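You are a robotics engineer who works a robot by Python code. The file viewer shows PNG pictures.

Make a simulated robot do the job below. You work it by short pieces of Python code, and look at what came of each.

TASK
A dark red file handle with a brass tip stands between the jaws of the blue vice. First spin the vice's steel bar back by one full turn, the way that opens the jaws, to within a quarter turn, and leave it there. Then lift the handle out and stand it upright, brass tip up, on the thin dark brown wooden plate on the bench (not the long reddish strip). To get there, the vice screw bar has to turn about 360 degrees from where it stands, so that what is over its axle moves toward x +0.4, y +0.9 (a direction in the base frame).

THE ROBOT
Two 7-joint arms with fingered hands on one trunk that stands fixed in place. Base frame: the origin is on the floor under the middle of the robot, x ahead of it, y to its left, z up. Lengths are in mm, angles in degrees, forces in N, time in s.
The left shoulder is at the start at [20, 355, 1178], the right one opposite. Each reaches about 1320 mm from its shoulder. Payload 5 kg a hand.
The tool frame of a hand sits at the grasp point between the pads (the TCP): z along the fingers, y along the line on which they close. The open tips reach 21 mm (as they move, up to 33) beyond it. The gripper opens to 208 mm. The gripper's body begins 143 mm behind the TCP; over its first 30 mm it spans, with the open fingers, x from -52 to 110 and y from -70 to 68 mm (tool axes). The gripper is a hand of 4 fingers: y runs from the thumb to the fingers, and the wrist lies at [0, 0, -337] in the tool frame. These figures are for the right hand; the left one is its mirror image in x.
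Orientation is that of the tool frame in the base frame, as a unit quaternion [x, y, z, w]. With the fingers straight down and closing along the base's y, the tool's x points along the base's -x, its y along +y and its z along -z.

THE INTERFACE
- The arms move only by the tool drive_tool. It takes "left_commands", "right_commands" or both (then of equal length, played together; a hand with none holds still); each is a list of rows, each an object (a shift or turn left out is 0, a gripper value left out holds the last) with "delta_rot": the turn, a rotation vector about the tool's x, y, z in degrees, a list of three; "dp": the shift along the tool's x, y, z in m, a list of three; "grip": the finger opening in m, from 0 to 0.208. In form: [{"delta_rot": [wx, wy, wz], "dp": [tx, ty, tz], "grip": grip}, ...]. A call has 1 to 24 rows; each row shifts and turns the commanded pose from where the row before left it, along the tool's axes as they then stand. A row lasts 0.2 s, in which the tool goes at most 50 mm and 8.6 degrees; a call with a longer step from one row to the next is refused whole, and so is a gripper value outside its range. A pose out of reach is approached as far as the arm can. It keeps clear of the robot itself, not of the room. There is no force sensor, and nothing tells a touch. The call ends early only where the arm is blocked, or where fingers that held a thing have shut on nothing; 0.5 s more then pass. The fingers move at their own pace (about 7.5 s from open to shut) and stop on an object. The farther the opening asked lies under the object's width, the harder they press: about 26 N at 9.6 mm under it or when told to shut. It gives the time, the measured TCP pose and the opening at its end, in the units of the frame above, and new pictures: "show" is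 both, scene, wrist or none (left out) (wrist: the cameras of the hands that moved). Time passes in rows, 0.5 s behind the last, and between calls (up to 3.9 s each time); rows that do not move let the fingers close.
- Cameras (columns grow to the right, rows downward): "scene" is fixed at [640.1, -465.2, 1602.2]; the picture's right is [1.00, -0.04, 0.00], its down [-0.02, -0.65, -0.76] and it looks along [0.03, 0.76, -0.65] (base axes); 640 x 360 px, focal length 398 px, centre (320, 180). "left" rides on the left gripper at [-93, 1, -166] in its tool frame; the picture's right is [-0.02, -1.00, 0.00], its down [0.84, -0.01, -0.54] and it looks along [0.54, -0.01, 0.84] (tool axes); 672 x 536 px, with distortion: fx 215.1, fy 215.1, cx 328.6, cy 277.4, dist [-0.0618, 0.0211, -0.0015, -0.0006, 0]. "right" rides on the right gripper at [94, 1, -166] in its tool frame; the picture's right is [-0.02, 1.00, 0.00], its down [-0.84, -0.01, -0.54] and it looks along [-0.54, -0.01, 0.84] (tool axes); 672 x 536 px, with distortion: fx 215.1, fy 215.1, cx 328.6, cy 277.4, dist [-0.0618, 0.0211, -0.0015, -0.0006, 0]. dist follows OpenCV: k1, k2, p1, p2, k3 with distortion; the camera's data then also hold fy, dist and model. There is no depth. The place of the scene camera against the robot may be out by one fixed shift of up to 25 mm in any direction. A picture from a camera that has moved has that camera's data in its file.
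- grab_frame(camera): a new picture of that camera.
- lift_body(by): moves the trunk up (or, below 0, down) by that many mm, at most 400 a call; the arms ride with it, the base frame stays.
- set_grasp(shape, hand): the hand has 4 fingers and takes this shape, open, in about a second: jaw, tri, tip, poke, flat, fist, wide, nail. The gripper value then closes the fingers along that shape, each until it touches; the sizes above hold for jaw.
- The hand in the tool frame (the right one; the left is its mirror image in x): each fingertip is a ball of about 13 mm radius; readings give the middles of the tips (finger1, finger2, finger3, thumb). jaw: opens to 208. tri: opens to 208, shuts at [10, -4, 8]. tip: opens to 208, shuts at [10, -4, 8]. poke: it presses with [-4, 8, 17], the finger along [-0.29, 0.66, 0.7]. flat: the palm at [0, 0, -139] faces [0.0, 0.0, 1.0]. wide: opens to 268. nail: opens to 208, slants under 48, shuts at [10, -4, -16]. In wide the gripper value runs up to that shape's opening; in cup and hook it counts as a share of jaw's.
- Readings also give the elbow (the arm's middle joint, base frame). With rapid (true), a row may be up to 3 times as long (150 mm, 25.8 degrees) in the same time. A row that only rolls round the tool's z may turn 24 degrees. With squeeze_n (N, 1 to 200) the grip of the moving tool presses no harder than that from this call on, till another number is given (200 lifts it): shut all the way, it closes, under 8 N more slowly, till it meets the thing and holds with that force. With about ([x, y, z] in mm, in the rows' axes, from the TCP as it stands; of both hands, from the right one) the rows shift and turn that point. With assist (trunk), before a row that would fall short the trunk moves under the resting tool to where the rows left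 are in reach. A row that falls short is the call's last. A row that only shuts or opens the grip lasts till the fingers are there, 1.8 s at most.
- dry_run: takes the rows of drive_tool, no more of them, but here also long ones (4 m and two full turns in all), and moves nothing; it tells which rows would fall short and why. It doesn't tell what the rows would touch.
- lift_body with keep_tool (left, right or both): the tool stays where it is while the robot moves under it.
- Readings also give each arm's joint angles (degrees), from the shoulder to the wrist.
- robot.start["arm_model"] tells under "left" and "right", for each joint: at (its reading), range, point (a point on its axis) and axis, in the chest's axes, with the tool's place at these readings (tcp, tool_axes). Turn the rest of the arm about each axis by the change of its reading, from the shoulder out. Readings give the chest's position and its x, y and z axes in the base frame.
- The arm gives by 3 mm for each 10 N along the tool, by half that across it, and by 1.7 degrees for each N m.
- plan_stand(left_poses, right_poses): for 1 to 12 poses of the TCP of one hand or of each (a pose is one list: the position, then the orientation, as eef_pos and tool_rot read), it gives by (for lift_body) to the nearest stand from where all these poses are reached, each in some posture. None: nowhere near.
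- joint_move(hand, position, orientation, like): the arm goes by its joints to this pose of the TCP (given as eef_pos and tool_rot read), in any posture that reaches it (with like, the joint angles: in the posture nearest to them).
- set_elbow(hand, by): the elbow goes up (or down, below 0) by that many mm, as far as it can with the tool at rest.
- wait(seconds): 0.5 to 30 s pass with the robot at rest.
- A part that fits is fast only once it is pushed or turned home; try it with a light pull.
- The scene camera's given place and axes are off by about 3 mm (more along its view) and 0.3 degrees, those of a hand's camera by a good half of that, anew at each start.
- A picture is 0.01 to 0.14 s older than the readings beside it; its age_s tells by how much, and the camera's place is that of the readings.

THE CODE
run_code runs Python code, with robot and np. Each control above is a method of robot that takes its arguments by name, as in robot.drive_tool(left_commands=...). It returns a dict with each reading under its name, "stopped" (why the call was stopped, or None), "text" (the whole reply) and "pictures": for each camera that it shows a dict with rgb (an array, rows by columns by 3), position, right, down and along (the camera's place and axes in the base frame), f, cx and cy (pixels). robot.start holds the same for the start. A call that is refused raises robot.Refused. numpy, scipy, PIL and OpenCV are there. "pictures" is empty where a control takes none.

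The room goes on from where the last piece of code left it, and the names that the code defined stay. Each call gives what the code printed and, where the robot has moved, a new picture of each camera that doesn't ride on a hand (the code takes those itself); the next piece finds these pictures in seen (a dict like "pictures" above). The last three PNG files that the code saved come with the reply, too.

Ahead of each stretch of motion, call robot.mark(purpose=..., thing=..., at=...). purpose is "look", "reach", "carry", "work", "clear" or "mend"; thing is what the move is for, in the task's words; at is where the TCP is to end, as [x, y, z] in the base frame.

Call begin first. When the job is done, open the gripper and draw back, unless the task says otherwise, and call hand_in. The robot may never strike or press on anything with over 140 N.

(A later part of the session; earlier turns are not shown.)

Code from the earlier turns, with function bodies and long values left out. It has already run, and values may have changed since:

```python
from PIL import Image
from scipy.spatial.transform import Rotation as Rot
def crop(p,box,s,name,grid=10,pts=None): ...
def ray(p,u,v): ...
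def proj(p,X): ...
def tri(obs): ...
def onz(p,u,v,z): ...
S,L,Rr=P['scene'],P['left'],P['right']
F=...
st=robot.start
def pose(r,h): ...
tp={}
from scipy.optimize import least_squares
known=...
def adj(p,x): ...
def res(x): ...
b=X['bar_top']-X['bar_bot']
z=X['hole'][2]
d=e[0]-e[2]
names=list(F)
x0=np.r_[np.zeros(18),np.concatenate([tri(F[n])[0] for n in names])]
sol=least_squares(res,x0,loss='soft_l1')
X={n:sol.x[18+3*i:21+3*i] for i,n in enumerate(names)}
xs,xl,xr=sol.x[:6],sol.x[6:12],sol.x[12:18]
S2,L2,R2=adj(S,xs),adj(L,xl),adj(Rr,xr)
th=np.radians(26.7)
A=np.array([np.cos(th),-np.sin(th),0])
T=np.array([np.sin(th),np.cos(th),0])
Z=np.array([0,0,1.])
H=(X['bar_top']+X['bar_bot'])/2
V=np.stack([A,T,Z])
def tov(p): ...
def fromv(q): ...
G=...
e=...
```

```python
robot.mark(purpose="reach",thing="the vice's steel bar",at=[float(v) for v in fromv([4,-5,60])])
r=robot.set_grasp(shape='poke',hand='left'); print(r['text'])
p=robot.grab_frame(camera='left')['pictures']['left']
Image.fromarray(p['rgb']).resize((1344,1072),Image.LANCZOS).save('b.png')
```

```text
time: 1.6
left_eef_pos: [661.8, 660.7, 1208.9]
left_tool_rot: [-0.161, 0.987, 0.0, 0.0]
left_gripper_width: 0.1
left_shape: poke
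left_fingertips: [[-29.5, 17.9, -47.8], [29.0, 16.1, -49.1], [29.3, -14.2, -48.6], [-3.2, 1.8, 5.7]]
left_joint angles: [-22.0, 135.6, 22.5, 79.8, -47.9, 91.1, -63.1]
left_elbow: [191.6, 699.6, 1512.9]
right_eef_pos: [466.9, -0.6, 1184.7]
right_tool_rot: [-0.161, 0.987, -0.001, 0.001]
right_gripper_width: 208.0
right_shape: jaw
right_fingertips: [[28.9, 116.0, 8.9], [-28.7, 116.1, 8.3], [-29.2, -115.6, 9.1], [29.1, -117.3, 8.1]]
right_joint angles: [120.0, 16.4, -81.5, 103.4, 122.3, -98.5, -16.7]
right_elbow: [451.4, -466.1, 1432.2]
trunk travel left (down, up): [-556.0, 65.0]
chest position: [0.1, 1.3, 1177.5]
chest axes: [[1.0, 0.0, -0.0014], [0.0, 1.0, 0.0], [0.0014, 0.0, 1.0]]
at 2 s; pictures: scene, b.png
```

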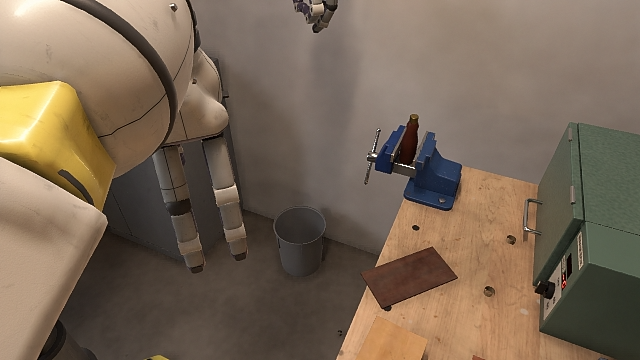

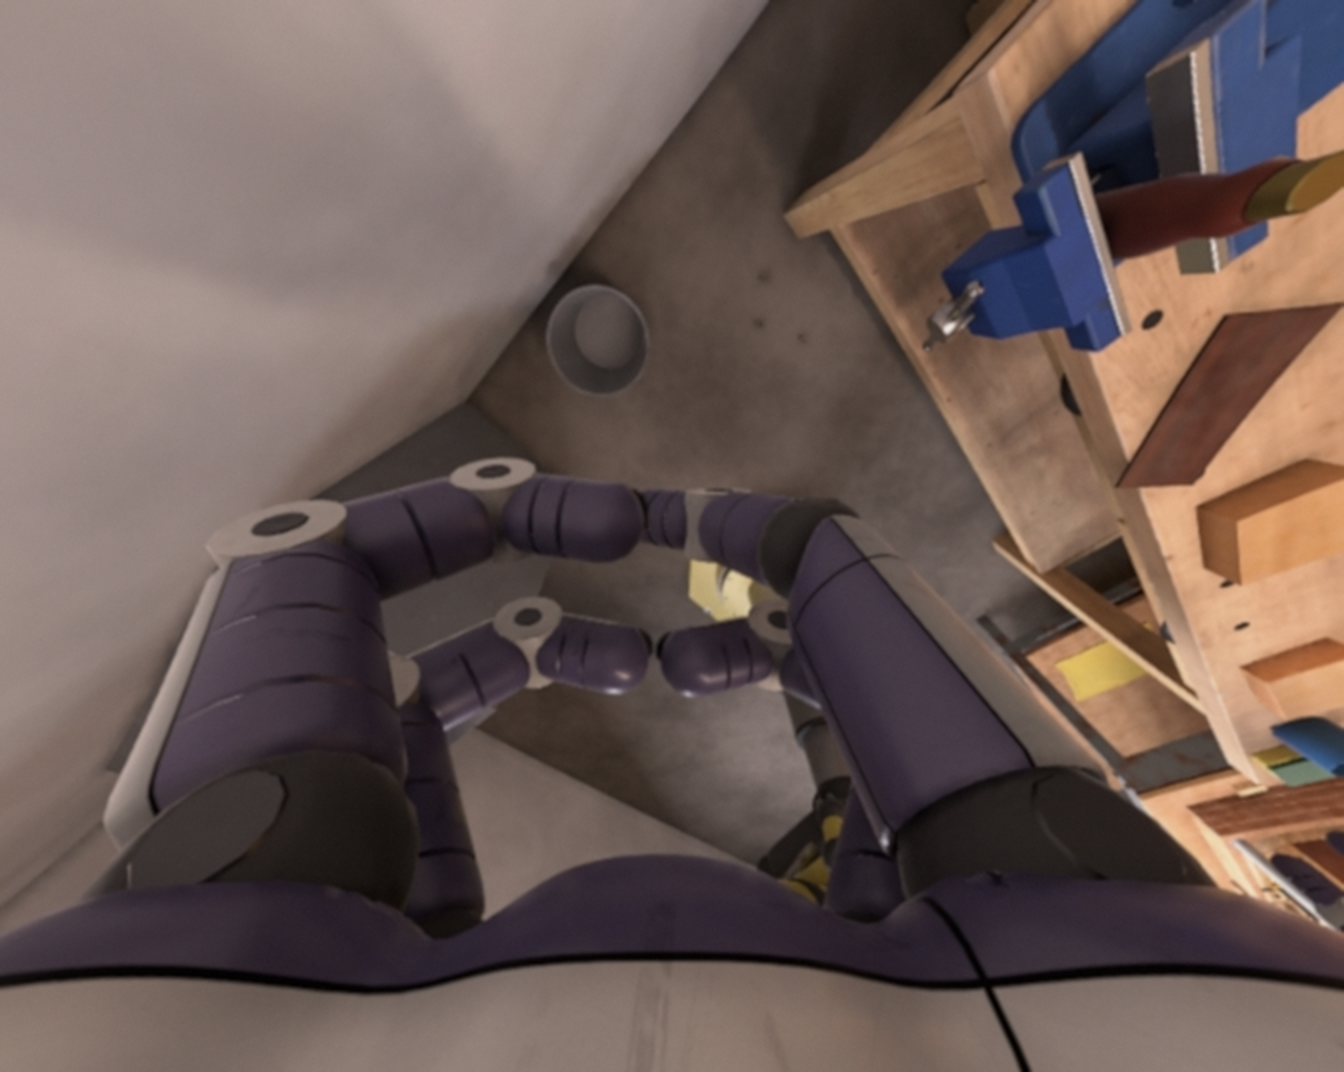

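```python
from scipy.spatial.transform import Slerp
from scipy.interpolate import CubicSpline
last=r
def rows_from(p0,R0,poses,grips=None):
    rows=[];p,R=np.array(p0,float),R0
    for i,(q,Q) in enumerate(poses):
        row={'dp':[float(v) for v in R.inv().apply(q-p)/1000],'delta_rot':[float(v) for v in (R.inv()*Q).as_rotvec(degrees=True)]}
        if grips is not None and grips[i] is not None: row['grip']=float(grips[i])
        rows.append(row);p,R=q,Q
    return rows
def ease(n,f=0.3):
    t=(np.arange(n)+.5)/n;v=np.minimum(1,np.minimum(t,1-t)/f);return np.cumsum(v)/v.sum()
def bez(pts,s):
    pts=[np.array(p,float) for p in pts]
    while len(pts)>1: pts=[a*(1-s)+b*s for a,b in zip(pts,pts[1:])]
    return pts[0]
def path(pts,R0,R1,n,f=0.3):
    sl=Slerp([0,1],Rot.concatenate([R0,R1]))
    return [(bez(pts,s),sl(min(1,s))) for s in ease(n,f)]
def mx(rows): return max(np.linalg.norm(r['dp']) for r in rows)*1000,max(np.linalg.norm(r['delta_rot']) for r in rows)
Rp=Rot.from_matrix(np.stack([-Z,T,A],1))
tipo=np.array([-3.2,1.8,5.7])
def fp(a,phi,rad=60):
    ph=np.radians(phi);return fromv([a,rad*np.sin(ph),rad*np.cos(ph)])-Rp.apply(tipo)
p0,R0=pose(last,'left')
ps=path([p0,fp(-150,-5)+[0,0,20],fp(-35,-5)],R0,Rp,17,0.25)
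rows=rows_from(p0,R0,ps);print(mx(rows))
print(robot.dry_run(left_commands=rows)['text'])
ps2=ps[2::3]+[ps[-1]]+[(fp(4,f),Rp) for f in range(-5,380,30)]
d=robot.dry_run(left_commands=rows_from(p0,R0,ps2));print(d)
```

```text
(np.float64(35.63665266189697), np.float64(7.716832212940143))
every row is in reach
left fingertips at the last pose, as now bent (base frame): [[737.0, 475.0, 1013.0], [735.0, 474.0, 955.0], [721.0, 447.0, 955.0], [778.0, 437.0, 987.0]]
{'stopped': None, 'text': 'left hand would fall short: row 5, 6, 7, 8, 9, 10, 11, 12, 13, 14, 15, 16, 17, 18, 19 (row 5: joint 5 at its end (1 is at the shoulder); short by 41.0 mm and 16.0 degrees; another posture of the arm reaches the last pose; with assist the robot looks for a place from which the rows are in reach)\nleft fingertips at the last pose, as now bent (base frame): [[772.0, 457.0, 1013.0], [770.0, 456.0, 955.0], [756.0, 429.0, 955.0], [813.0, 419.0, 987.0]]', 'left hand would fall short': 'row 5, 6, 7, 8, 9, 10, 11, 12, 13, 14, 15, 16, 17, 18, 19 (row 5: joint 5 at its end (1 is at the shoulder); short by 41.0 mm and 16.0 degrees; another posture of the arm reaches the last pose; with assist the robot looks for a place from which the rows are in reach)', 'left fingertips at the last pose, as now bent (base frame)': [[772.0, 457.0, 1013.0], [770.0, 456.0, 955.0], [756.0, 429.0, 955.0], [813.0, 419.0, 987.0]], 'pictures': {}}
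at 2 s; pictures: scene
```

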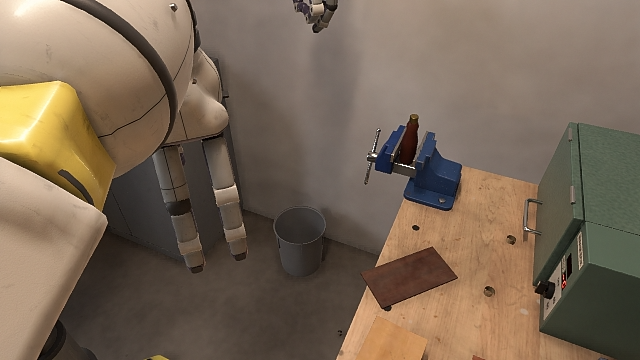

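```python
AM=st['arm_model']
CP=np.array(st['chest position']);CA=np.array(st['chest axes']).T
def fk(q,h='left',full=False):
    m=AM[h];R=np.eye(3);t=np.zeros(3);pts=[]
    for i in range(7):
        ax=np.array(m['axis'][i]);ax/=np.linalg.norm(ax);pt=np.array(m['point'][i])
        pts.append(CP+CA@(R@pt+t))
        Ri=Rot.from_rotvec(ax*np.radians(q[i]-m['at'][i])).as_matrix()
        t=t+R@(pt-Ri@pt);R=R@Ri
    p=CP+CA@(R@np.array(m['tcp'])+t);Q=Rot.from_matrix(CA@R@np.array(m['tool_axes']).T)
    return (p,Q,np.array(pts)) if full else (p,Q)
def ik(p,Q,q0,h='left',w=0.002,ez=None):
    def f(q):
        a,B,pts=fk(q,h,True)
        return np.r_[a-p,(B*Q.inv()).as_rotvec()*300,(q-q0)*w,0 if ez is None else (pts[3,2]-ez)*.05]
    s=least_squares(f,np.array(q0,float));return s.x,np.abs(s.fun[:6]).max()
q=np.array(last['left_joint angles'])
for a,B in ps:
    q,e=ik(a,B,q);print(q.round(0),round(e,2),tov(fk(q,full=True)[2][3]).round(0))
for ez in range(1400,700,-60):
    q,e=ik(*ps[-1],q,ez=ez);print(ez,q.round(0),round(e,2),tov(fk(q,full=True)[2][3]).round(0),fk(q,full=True)[2][3].round(0))
```

```text
[-21. 135.  22.  81. -48.  90. -63.] 0.0 [-682.  -30.  583.]
[-20. 134.  22.  85. -50.  87. -61.] 0.0 [-698.  -27.  579.]
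[-17. 131.  22.  91. -52.  81. -59.] 0.0 [-722.  -21.  569.]
[-14. 128.  21.  99. -57.  74. -57.] 0.0 [-752.  -13.  553.]
[-11. 123.  19. 107. -63.  66. -53.] 0.0 [-782.   -2.  528.]
[ -9. 119.  17. 114. -72.  58. -50.] 0.0 [-807.    8.  499.]
[ -7. 115.  14. 120. -82.  52. -45.] 0.0 [-827.   20.  466.]
[ -5. 110.  12. 125. -94.  46. -41.] 0.0 [-842.   33.  424.]
[  -6.  103.   10.  129. -107.   43.  -37.] 0.0 [-854.   46.  368.]
[  -8.   97.   10.  132. -120.   39.  -34.] 0.0 [-862.   55.  308.]
[ -13.   93.   10.  132. -135.   33.  -30.] 0.0 [-866.   56.  270.]
[ -24.   93.   15.  132. -158.   25.  -14.] 0.0 [-862.   58.  267.]
[ -43.   95.   26.  130. -193.   21.   14.] 0.0 [-845.   64.  270.]
[ -56.   97.   34.  127. -222.   23.   39.] 0.0 [-825.   71.  271.]
[ -62.   99.   36.  124. -238.   27.   52.] 0.0 [-805.   76.  273.]
[ -64.  101.   37.  122. -245.   30.   58.] 0.0 [-792.   79.  274.]
[ -65.  101.   37.  122. -247.   31.   60.] 0.0 [-787.   81.  274.]
1400 [ -45.  134.   -4.  122. -244.   64.   80.] 0.0 [-597.   36.  472.] [ 294.  726. 1400.]
1340 [ -45.  121.    4.  122. -246.   52.   73.] 0.0 [-679.   67.  412.] [ 235.  791. 1340.]
1280 [ -48.  112.   14.  122. -248.   42.   67.] 0.0 [-735.   80.  352.] [ 190.  827. 1280.]
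1220 [ -59.  103.   29.  122. -248.   34.   62.] 0.0 [-777.   82.  292.] [ 154.  848. 1220.]
1160 [ -91.   98.   66.  122. -246.   26.   55.] 0.0 [-808.   76.  232.] [ 124.  857. 1160.]
1100 [-146.   99.  125.  122. -241.   18.   45.] 0.0 [-830.   64.  172.] [  99.  856. 1100.]
1040 [-170.  105.  154.  122. -226.   12.   26.] 0.0 [-843.   45.  112.] [  78.  845. 1040.]
980 [-178.  112.  167.  122. -187.    8.  -18.] 0.0 [-849.   21.   52.] [ 62. 826. 980.]
920 [-181.  120.  175.  122. -139.   11.  -70.] 0.0 [-845.  -10.   -8.] [ 52. 797. 920.]
860 [-182.  128.  181.  122. -120.   18.  -94.] 0.0 [-831.  -49.  -68.] [ 47. 756. 860.]
800 [-181.  138.  186.  122. -114.   27. -107.] 0.0 [-803.  -97. -128.] [ 50. 700. 800.]
740 [-178.  150.  193.  122. -112.   39. -116.] 0.0 [-750. -164. -188.] [ 68. 616. 740.]
at 2 s; pictures: none, as the robot has not moved
```

```python
q0=np.array(last['left_joint angles'])
goal=fp(-60,-5)
q1,e=ik(goal,Rp,np.array([-45,121,4,122,-66,-52,-107.]),ez=1320);print(q1,e)
for s in np.linspace(0,1,11):
    a,B,pts=fk(q0+(q1-q0)*s,full=True);print(round(s,1),tov(a).round(0),tov(pts[3]).round(0),tov(pts[5]).round(0))
q=q1
for f in range(-5,380,45):
    q,e=ik(fp(4,f),Rp,q);print(f,q.round(0))
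```

```text
[ -41.31  115.76    2.34  123.66  -69.29  -48.39 -108.82] 8.954010376899246e-06
0.0 [-240.  143.  280.] [-677.  -31.  583.] [-240.  144.  618.]
0.1 [-192.  164.  215.] [-678.  -16.  565.] [-236.  150.  549.]
0.2 [-148.  176.  157.] [-679.   -2.  547.] [-238.  151.  481.]
0.3 [-109.  176.  107.] [-682.   11.  528.] [-244.  147.  414.]
0.4 [-76. 166.  66.] [-685.   23.  508.] [-256.  138.  350.]
0.5 [-50. 146.  36.] [-689.   34.  489.] [-272.  124.  289.]
0.6 [-32. 119.  17.] [-695.   43.  469.] [-292.  106.  231.]
0.7 [-24.  86.  10.] [-701.   52.  450.] [-316.   83.  179.]
0.8 [-26.  52.  15.] [-708.   59.  430.] [-343.   56.  132.]
0.9 [-40.  20.  31.] [-716.   66.  411.] [-372.   26.   91.]
1.0 [-66.  -7.  57.] [-725.   71.  392.] [-403.   -7.   57.]
-5 [ -50.  123.   11.  119.  -64.  -51. -108.]
40 [ -52.  123.   10.  113.  -69.  -50. -101.]
85 [-58. 123.  12. 109. -72. -53. -98.]
130 [ -64.  125.   14.  107.  -71.  -57. -100.]
175 [ -68.  127.   16.  110.  -68.  -60. -106.]
220 [ -67.  128.   17.  115.  -64.  -62. -111.]
265 [ -62.  127.   16.  120.  -60.  -60. -114.]
310 [ -55.  125.   14.  122.  -60.  -55. -113.]
355 [ -50.  123.   11.  119.  -64.  -51. -108.]
at 2 s; pictures: none, as the robot has not moved
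```

```python
goal=fp(-105,-5)+[0,0,10]
q1,e=ik(goal,Rp,np.array([-45,121,4,122,-66,-52,-107.]),ez=1360);print(q1,e)
for s in np.linspace(0,1,11):
    a,B,pts=fk(q0+(q1-q0)*s,full=True);print(round(s,1),tov(a).round(0),tov(pts[3]).round(0),tov(pts[5]).round(0))
q=q1
for f in range(-5,380,45):
    q,e=ik(fp(4,f),Rp,q);print(f,q.round(0))
for ez in(1400,1350,1300,1250,1200):
    q,e=ik(fp(4,180),Rp,q,ez=ez);print(ez,q.round(0))
```

```text
[ -31.64  118.55  -11.16  127.15  -72.44  -53.11 -105.18] 2.2721569735040248e-05
0.0 [-240.  143.  280.] [-677.  -31.  583.] [-240.  144.  618.]
0.1 [-198.  171.  217.] [-681.  -19.  569.] [-241.  150.  551.]
0.2 [-160.  188.  160.] [-686.   -8.  555.] [-248.  153.  484.]
0.3 [-127.  194.  111.] [-691.    3.  540.] [-260.  150.  418.]
0.4 [-99. 188.  70.] [-697.   13.  525.] [-276.  142.  354.]
0.5 [-78. 169.  40.] [-703.   22.  510.] [-297.  129.  293.]
0.6 [-65. 141.  21.] [-709.   30.  494.] [-322.  111.  236.]
0.7 [-60. 105.  14.] [-716.   38.  479.] [-350.   87.  185.]
0.8 [-66.  65.  20.] [-723.   44.  463.] [-381.   60.  139.]
0.9 [-82.  27.  38.] [-731.   50.  448.] [-414.   28.   99.]
1.0 [-111.   -7.   67.] [-739.   56.  432.] [-448.   -7.   67.]
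-5 [ -49.  129.    6.  119.  -62.  -57. -104.]
40 [-50. 128.   5. 113. -67. -56. -98.]
85 [-56. 128.   7. 109. -70. -58. -96.]
130 [-63. 130.   9. 107. -69. -62. -98.]
175 [ -66.  131.   11.  110.  -66.  -65. -103.]
220 [ -65.  132.   12.  115.  -62.  -66. -109.]
265 [ -60.  132.   11.  120.  -59.  -64. -111.]
310 [ -53.  131.    9.  122.  -59.  -60. -110.]
355 [ -49.  129.    6.  119.  -62.  -56. -104.]
1400 [-66. 158. -10. 111. -51. -89. -89.]
1350 [-66. 158. -10. 111. -51. -89. -89.]
1300 [ -72.  177.  -24.  111.  -35. -104.  -73.]
1250 [ -78.  188.  -34.  111.  -23. -111.  -60.]
1200 [ -84.  195.  -43.  111.  -13. -114.  -50.]
at 2 s; pictures: none, as the robot has not moved
```

```python
rng=np.array(AM['left']['range'])
def ik2(p,Q,q0,j,val):
    def f(q):
        a,B=fk(q); return np.r_[a-p,(B*Q.inv()).as_rotvec()*300,(q-q0)*1e-4,(q[j]-val)*.1]
    s=least_squares(f,np.array(q0,float));return s.x
Rp0=Rot.from_matrix(np.stack([-Z,T,A],1))
for pitch in(0,10,15):
    Rp=Rot.from_rotvec(T*np.radians(pitch))*Rp0
    q=np.array([-66,131,11,110,-66,-65,-103.])
    print(pitch,Rp.apply([0,0,1]),'others a:',[round(float(Rp.apply(np.array(t)-tipo)@A)) for t in last['left_fingertips']])
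    for v in(30,10,-10,-30,-50,-70):
        q=ik2(fp(4,185),Rp,q,2,v);print(q.round(0),fk(q,full=True)[2][3].round(0))
```

```text
0 [ 0.89 -0.45 -0.  ] others a: [-54, -55, -54, 0]
[ -76.  118.   30.  111.  -71.  -51. -112.] [ 276.  797. 1210.]
[ -66.  133.   10.  111.  -64.  -67. -104.] [ 358.  724. 1286.]
[-66. 159. -10. 111. -50. -90. -89.] [ 467.  548. 1334.]
[ -75.  184.  -30.  111.  -28. -109.  -66.] [ 522.  336. 1273.]
[ -90.  201.  -50.  111.   -4. -115.  -42.] [ 506.  200. 1155.]
[-106.  210.  -70.  111.   15. -114.  -22.] [ 460.  136. 1039.]
10 [ 0.88 -0.44 -0.17] others a: [-48, -60, -59, 0]
[ -68.  115.   30.  115.  -61.  -36. -119.] [ 246.  812. 1232.]
[ -58.  130.   10.  115.  -60.  -51. -107.] [ 320.  745. 1319.]
[-58. 157. -10. 115. -52. -75. -89.] [ 436.  564. 1390.]
[-68. 184. -30. 115. -35. -97. -66.] [ 506.  337. 1335.]
[ -83.  202.  -50.  115.  -17. -108.  -44.] [ 504.  194. 1210.]
[-100.  210.  -70.  115.    1. -111.  -24.] [ 468.  128. 1085.]
15 [ 0.86 -0.43 -0.26] others a: [-45, -61, -61, 0]
[ -65.  114.   30.  116.  -53.  -29. -125.] [ 237.  815. 1243.]
[ -55.  129.   10.  116.  -57.  -43. -109.] [ 306.  750. 1335.]
[-55. 156. -10. 116. -53. -67. -88.] [ 420.  567. 1416.]
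[-65. 185. -30. 116. -39. -91. -65.] [ 495.  335. 1364.]
[ -80.  202.  -50.  116.  -22. -104.  -44.] [ 500.  190. 1237.]
[ -97.  211.  -70.  116.   -7. -108.  -25.] [ 470.  124. 1110.]
at 2 s; pictures: none, as the robot has not moved
```

```python
Rp=Rot.from_rotvec(T*np.radians(10))*Rp0*Rot.from_rotvec([0,0,np.radians(12)])
print('finger dir',V@Rp.apply([.29,.66,.7]),[round(float(Rp.apply(np.array(t)-tipo)@A)) for t in last['left_fingertips']])
goal=fp(-100,-5)+[0,0,10]
q1=ik2(goal,Rp,np.array([-35,121,0,125,-66,-45,-117.]),2,0);print(q1)
tr=np.array([tov(fk(q0+(q1-q0)*s)[0]) for s in np.linspace(0,1,21)]);print(tr.max(0),tr.min(0))
assert tr[:,0].max()<-55
r=robot.joint_move(hand='left',position=[float(v) for v in goal],orientation=[float(v) for v in Rp.as_quat()],like=[float(v) for v in q1]);last=r
def show(r):
    print(r['stopped'],{k:v for k,v in r.items() if k.startswith('left') or k in('time','chest position')})
show(r)
L1=robot.grab_frame(camera='left')['pictures']['left']
def barpts(phi,a=0):
    ph=np.radians(phi);return np.array([fromv([a,k*np.sin(ph),k*np.cos(ph)]) for k in(77,0,-77)])
crop(L1,(180,100,480,400),4,'b.png',grid=20,pts=proj(L1,np.vstack([barpts(29.6),X['tip'],X['mj_near'],X['mj_far']])))
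```

```text
finger dir [ 0.66  0.71 -0.27] [-48, -59, -60, 0]
[ -17.26  111.27  -12.81  128.95  -63.73  -29.54 -125.21]
[-93.89 177.58 280.41] [-239.78   -6.33   34.16]
None {'time': 6.0, 'left_eef_pos': [713.7, 467.9, 995.9], 'left_tool_rot': [0.254, 0.722, -0.082, 0.638], 'left_gripper_width': 0.1, 'left_shape': 'poke', 'left_fingertips': [[-29.3, 17.8, -53.7], [28.6, 18.5, -52.3], [29.4, -17.6, -53.5], [-0.8, 0.6, 9.7]], 'left_joint angles': [-16.9, 110.8, -13.0, 128.8, -64.2, -29.2, -125.1], 'left_elbow': [107.8, 835.1, 1332.5], 'chest position': [0.2, 1.3, 1177.0]}
at 6 s; pictures: scene, b.png
```

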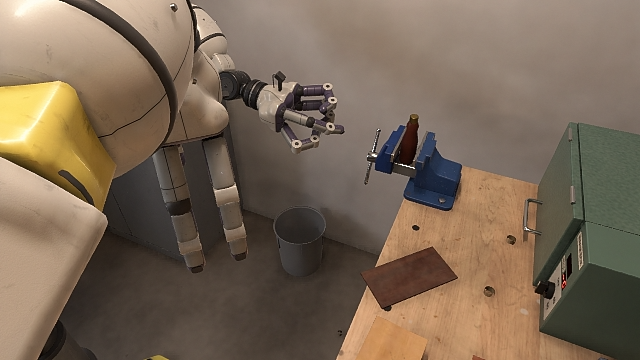

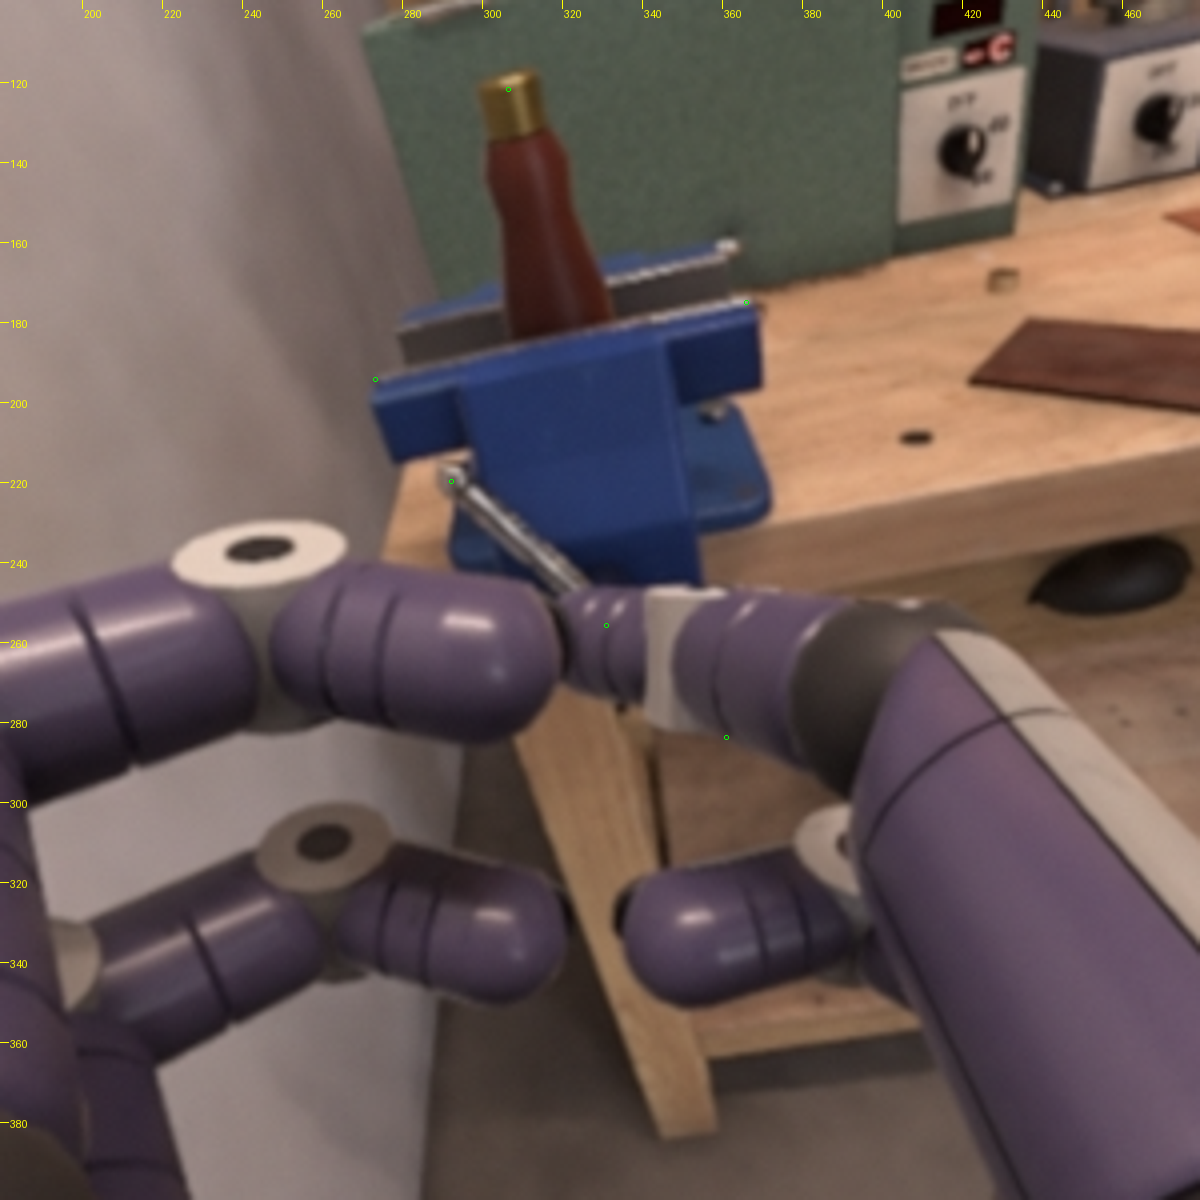

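```python
tipo=np.array([-0.8,0.6,9.7])
p1,R1=pose(last,'left')
S1=seen['scene']
crop(S1,(290,90,400,190),10,'a.png',pts=proj(S2,[p1+R1.apply(tipo)]))
crop(L1,(260,105,440,235),7,'b.png')
crop(L1,(400,130,660,260),5,'c.png')
```

```text
at 6 s; pictures: a.png, b.png, c.png
```

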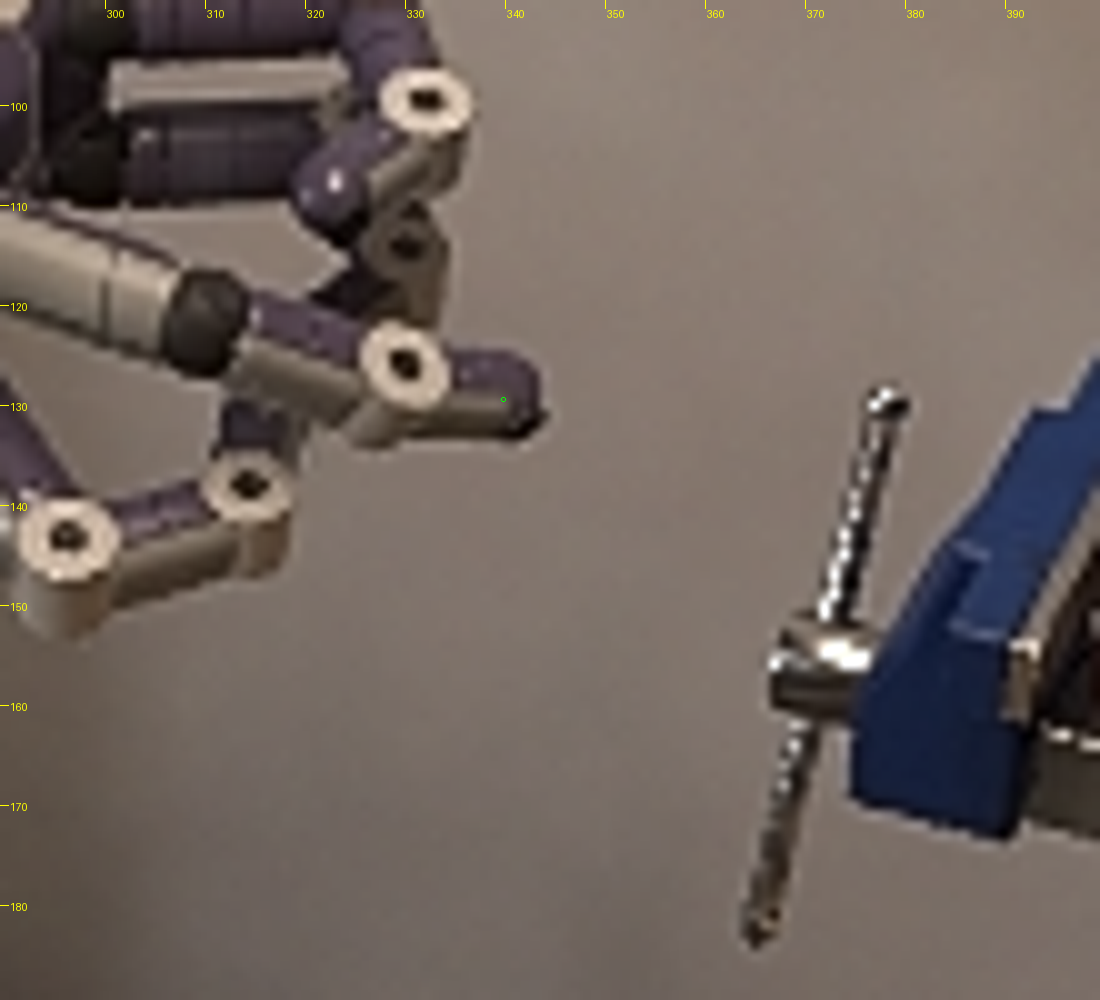

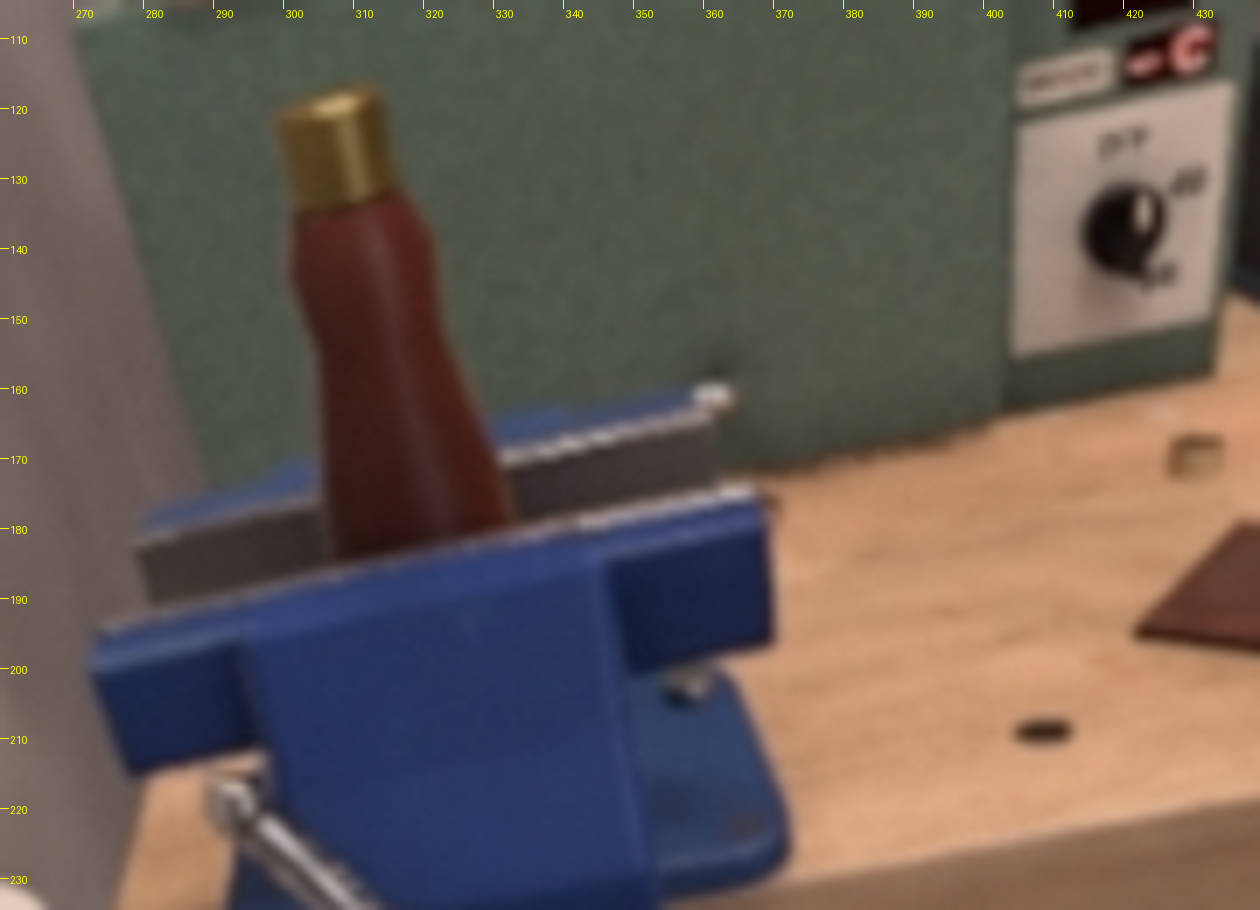

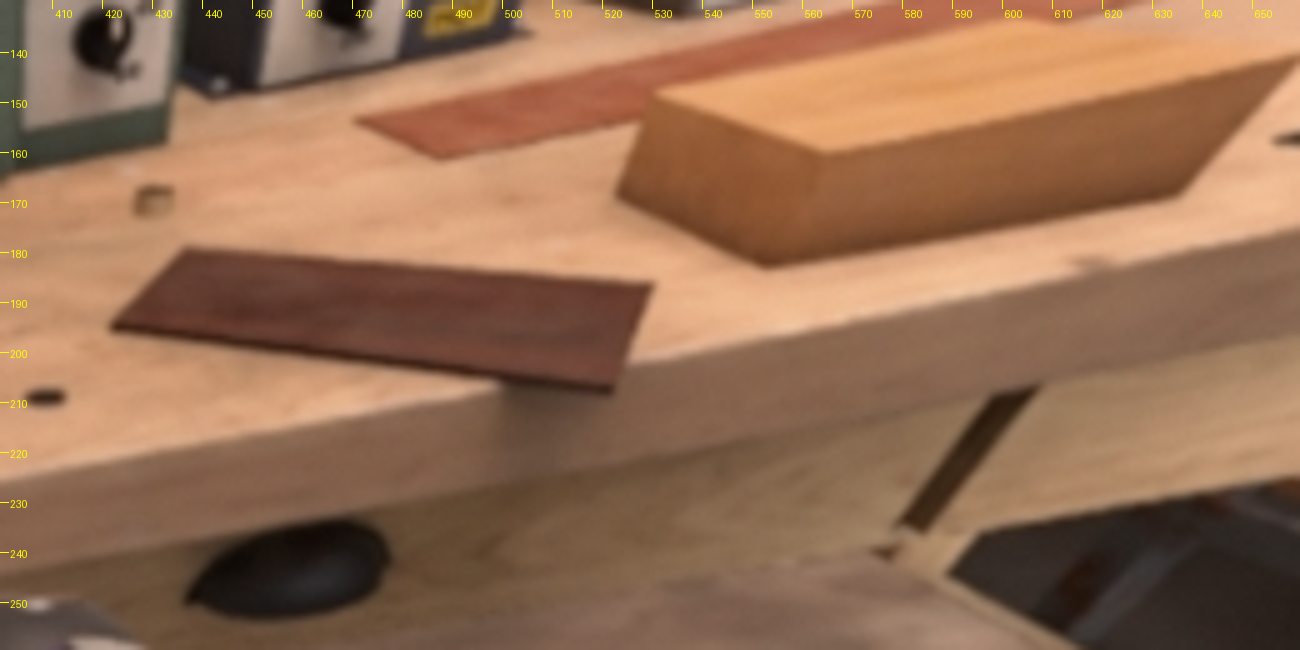

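```python
new={'bar_top':(292.8,218.5),'tip':(306.5,119.6),'mj_near':(366.3,174),'mj_far':(274.3,193.7),'fj_near':(361.3,163.3),'hole':(408.6,208.9),'bolt':(357.7,202),
'pl1':(522.3,206.5),'pl2':(421.5,194),'pl3':(436.7,178.8),'pl4':(530.6,185.8),'blk1':(564,160),'blk2':(530.5,147.8),'blk3':(552.8,183.2),'blk4':(635.5,168.8),'blk5':(660,140.5),'spot':(618,182.3),'spot3':(425.5,163.6)}
for k,v in new.items(): F[k].append((L1,*v))
known.append((p1+R1.apply(tipo),(339.3,128.9)))
def adjc(p,x):
    M=np.stack([p['right'],p['down'],p['along']],1);return adj(p,np.r_[M@x[:3],M@x[3:6]])
def cam(p,x):
    return adj(p,x[:6]) if 'dist' not in p else adjc(p,x[12:18]) if p is Rr else adjc(p,x[6:12])
def res(x):
    c={}
    r=list(x[:3]/14)+list(x[3:6]/.25)+list(x[6:9]/1.7)+list(x[9:12]/.17)+list(x[12:15]/1.7)+list(x[15:18]/.17)
    for i,n in enumerate(names):
        for p,u,v in F[n]:
            if id(p) not in c: c[id(p)]=cam(p,x)
            r+=list((proj(c[id(p)],x[18+3*i:21+3*i])[0]-[u,v])/.6)
    for Xk,uv in known: r+=list((proj(c[id(S)],Xk)[0]-uv)/.6)
    return np.array(r)
sol=least_squares(res,sol.x,loss='soft_l1')
print(sol.x[:18].reshape(3,6),np.abs(sol.fun).max(),sol.cost)
X={n:sol.x[18+3*i:21+3*i] for i,n in enumerate(names)};CX=sol.x[:18]
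S2,L2,R2,L12=[cam(p,CX) for p in(S,L,Rr,L1)]
H=(X['bar_top']+X['bar_bot'])/2;print(H)
for n in names: print(n,X[n],tov(X[n]))
RAD=58
def ring(f): return fp(4-4*max(0,f-12)/360,f,RAD)
pin=path([p1,fp(-40,-5,RAD),ring(-5)],R1,Rp,7,0.4)
print(robot.dry_run(left_commands=rows_from(p1,R1,pin+[(ring(f),Rp) for f in np.linspace(-5,374,17)[1:]]))['text'])
```

```text
[[-9.37  8.81 13.12 -0.3  -0.14 -0.16]
 [-0.71  0.52  0.63 -0.15 -0.02  0.14]
 [ 0.12  0.3  -3.28 -0.2   0.03  0.05]] 2.240137605847584 18.217058652365196
[812.92 425.15 927.48]
bar_top [830.39 459.11 994.29] [ 0.35 38.19 66.81]
bar_bot [795.44 391.19 860.67] [ -0.35 -38.19 -66.81]
hub [813.98 424.63 928.3 ] [1.18 0.02 0.82]
tip [ 898.66  382.55 1084.49] [ 95.74   0.47 157.01]
hole [893.94 195.52 881.94] [ 175.56 -168.73  -45.54]
mj_near [ 846.81  330.25 1006.26] [ 72.92 -69.55  78.78]
mj_far [ 910.26  455.74 1006.04] [73.22 71.07 78.56]
pl1 [742.31  64.82 885.94] [  98.83 -353.63  -41.54]
pl2 [917.31 133.24 886.16] [ 224.42 -213.88  -41.32]
pl3 [952.04  45.09 886.89] [ 295.05 -277.02  -40.59]
pl4 [776.25 -22.46 886.98] [ 168.36 -416.35  -40.5 ]
blk1 [756.37 -61.39 925.94] [ 168.09 -460.06   -1.54]
blk2 [ 839.77 -112.94  926.85] [ 265.77 -468.64   -0.63]
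blk3 [755.87 -62.01 883.47] [ 167.93 -460.84  -44.01]
blk4 [ 688.91 -171.64  883.07] [ 157.36 -588.87  -44.41]
blk5 [ 689.75 -171.12  925.78] [ 157.88 -588.03   -1.7 ]
spot [ 684.84 -109.35  881.52] [ 125.74 -535.05  -45.96]
spot3 [1064.64  -38.55  881.73] [ 433.24 -301.15  -45.75]
bolt [975.39 270.47 902.21] [214.65 -65.19 -25.27]
fj_near [ 891.81  307.11 1006.41] [123.51 -70.    78.93]
every row is in reach
left fingertips at the last pose, as now bent (base frame): [[774.0, 473.0, 1024.0], [771.0, 488.0, 968.0], [754.0, 458.0, 961.0], [818.0, 438.0, 982.0]]
at 6 s; pictures: scene
```

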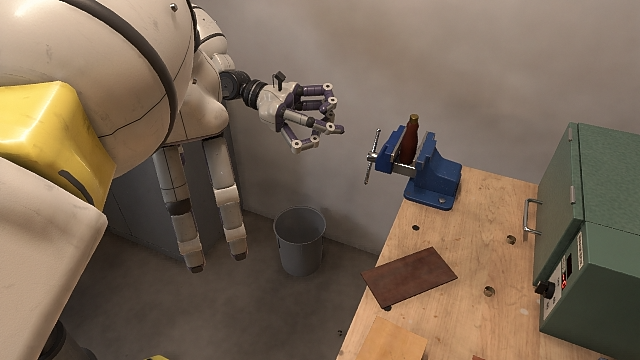

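```python
def go(poses,grips=None,**kw):
    global last
    p,R=pose(last,'left')
    last=robot.drive_tool(left_commands=rows_from(p,R,poses,grips),**kw);show(last)
    print('err',pose(last,'left')[0]-poses[-1][0])
    return last
def tipstate():
    p,R=pose(last,'left');v=tov(p+R.apply(last['left_fingertips'][3]));f=np.degrees(np.arctan2(v[1],v[2]));print('tip',v,'phi',f,'r',np.hypot(v[1],v[2]));return f
def look(phi,a=0):
    s=robot.grab_frame(camera='scene')['pictures']['scene'];l=robot.grab_frame(camera='left')['pictures']['left']
    crop(s,(325,100,445,210),9,'a.png',pts=proj(S2,barpts(phi,a)))
    crop(l,(160,20,500,400),3,'b.png',grid=20,pts=proj(cam(l,CX),barpts(phi,a)))
    return s,l
robot.mark(purpose="work",thing="the vice's steel bar",at=[float(v) for v in ring(373)])
go(pin+[(ring(f),Rp) for f in [0,6,12,18,25,33,42,52,62,72,82,91,97,100]])
f=tipstate();s_a,l_a=look(f+17,-1)
```

```text
None {'time': 10.7, 'left_eef_pos': [833.3, 478.2, 918.5], 'left_tool_rot': [0.253, 0.722, -0.083, 0.639], 'left_gripper_width': 0.1, 'left_shape': 'poke', 'left_fingertips': [[-29.3, 17.8, -53.7], [28.6, 18.5, -52.3], [29.4, -17.6, -53.5], [0.5, -0.6, 7.9]], 'left_joint angles': [-53.2, 116.9, 16.3, 110.9, -70.6, -33.7, -114.5], 'left_elbow': [234.5, 806.4, 1292.6], "left joints allow a turn about the tool's z of": [70.0, -290.0], 'chest position': [0.6, -0.6, 1177.5]}
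err [ 0.88 -0.61  0.3 ]
tip [  2.05  56.07 -10.93] phi 101.02716850729908 r 57.12396976432335
at 11 s; pictures: scene, a.png, b.png
```

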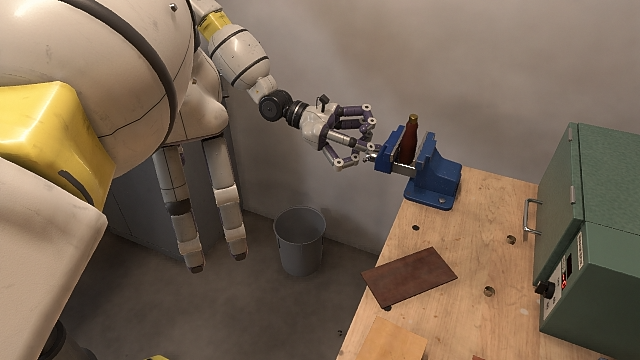

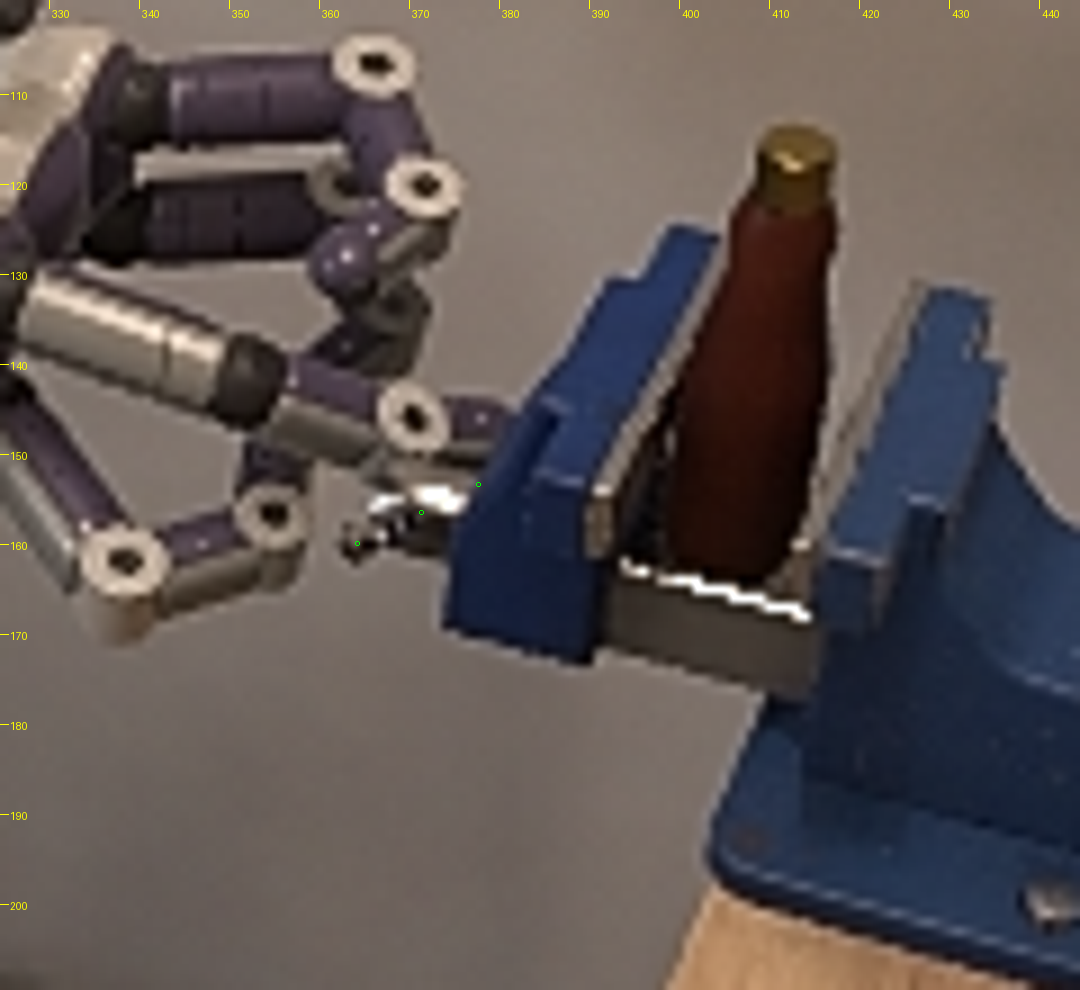

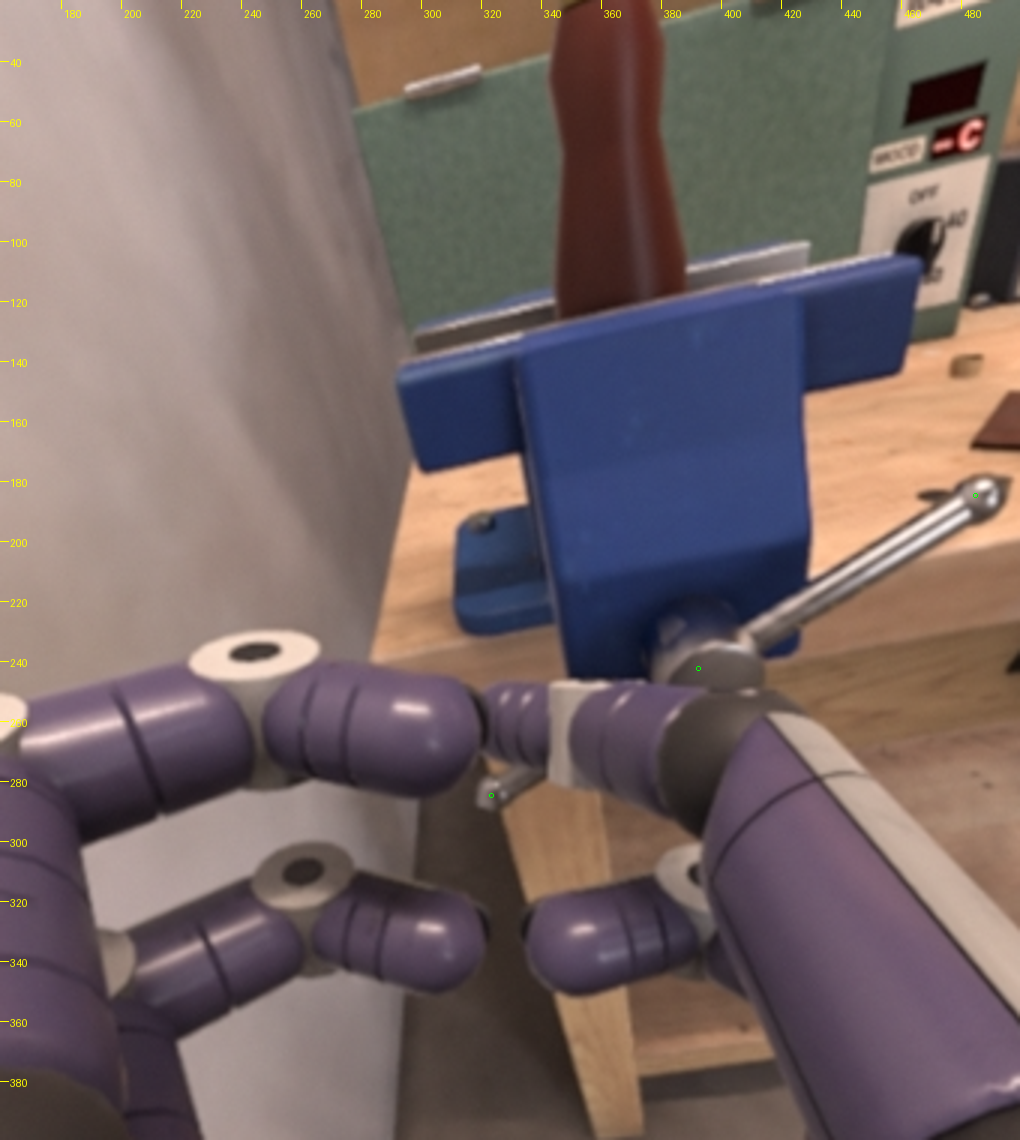

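```python
tipo=np.array([0,0,8.6])
def ring(f): return fp(4-7*max(0,f-12)/360,f,RAD)
fs=100+(372.5-100)*ease(24,0.15)
go([(ring(f),Rp) for f in fs])
f=tipstate();s_b,l_b=look(f+17,-7)
```

```text
None {'time': 16.0, 'left_eef_pos': [807.5, 439.9, 985.5], 'left_tool_rot': [0.257, 0.724, -0.082, 0.635], 'left_gripper_width': 0.1, 'left_shape': 'poke', 'left_fingertips': [[-29.3, 17.8, -53.7], [28.6, 18.5, -52.3], [29.4, -17.6, -53.5], [-0.5, 1.7, 6.6]], 'left_joint angles': [-42.0, 115.4, 13.4, 119.2, -57.9, -28.8, -126.1], 'left_elbow': [201.9, 810.5, 1321.6], "left joints allow a turn about the tool's z of": [70.0, -330.0], 'chest position': [0.6, -0.6, 1177.5]}
err [-0.8  -1.62 -0.1 ]
tip [-4.82 12.28 57.66] phi 12.020863791834662 r 58.957667152682106
at 16 s; pictures: scene, a.png, b.png
```

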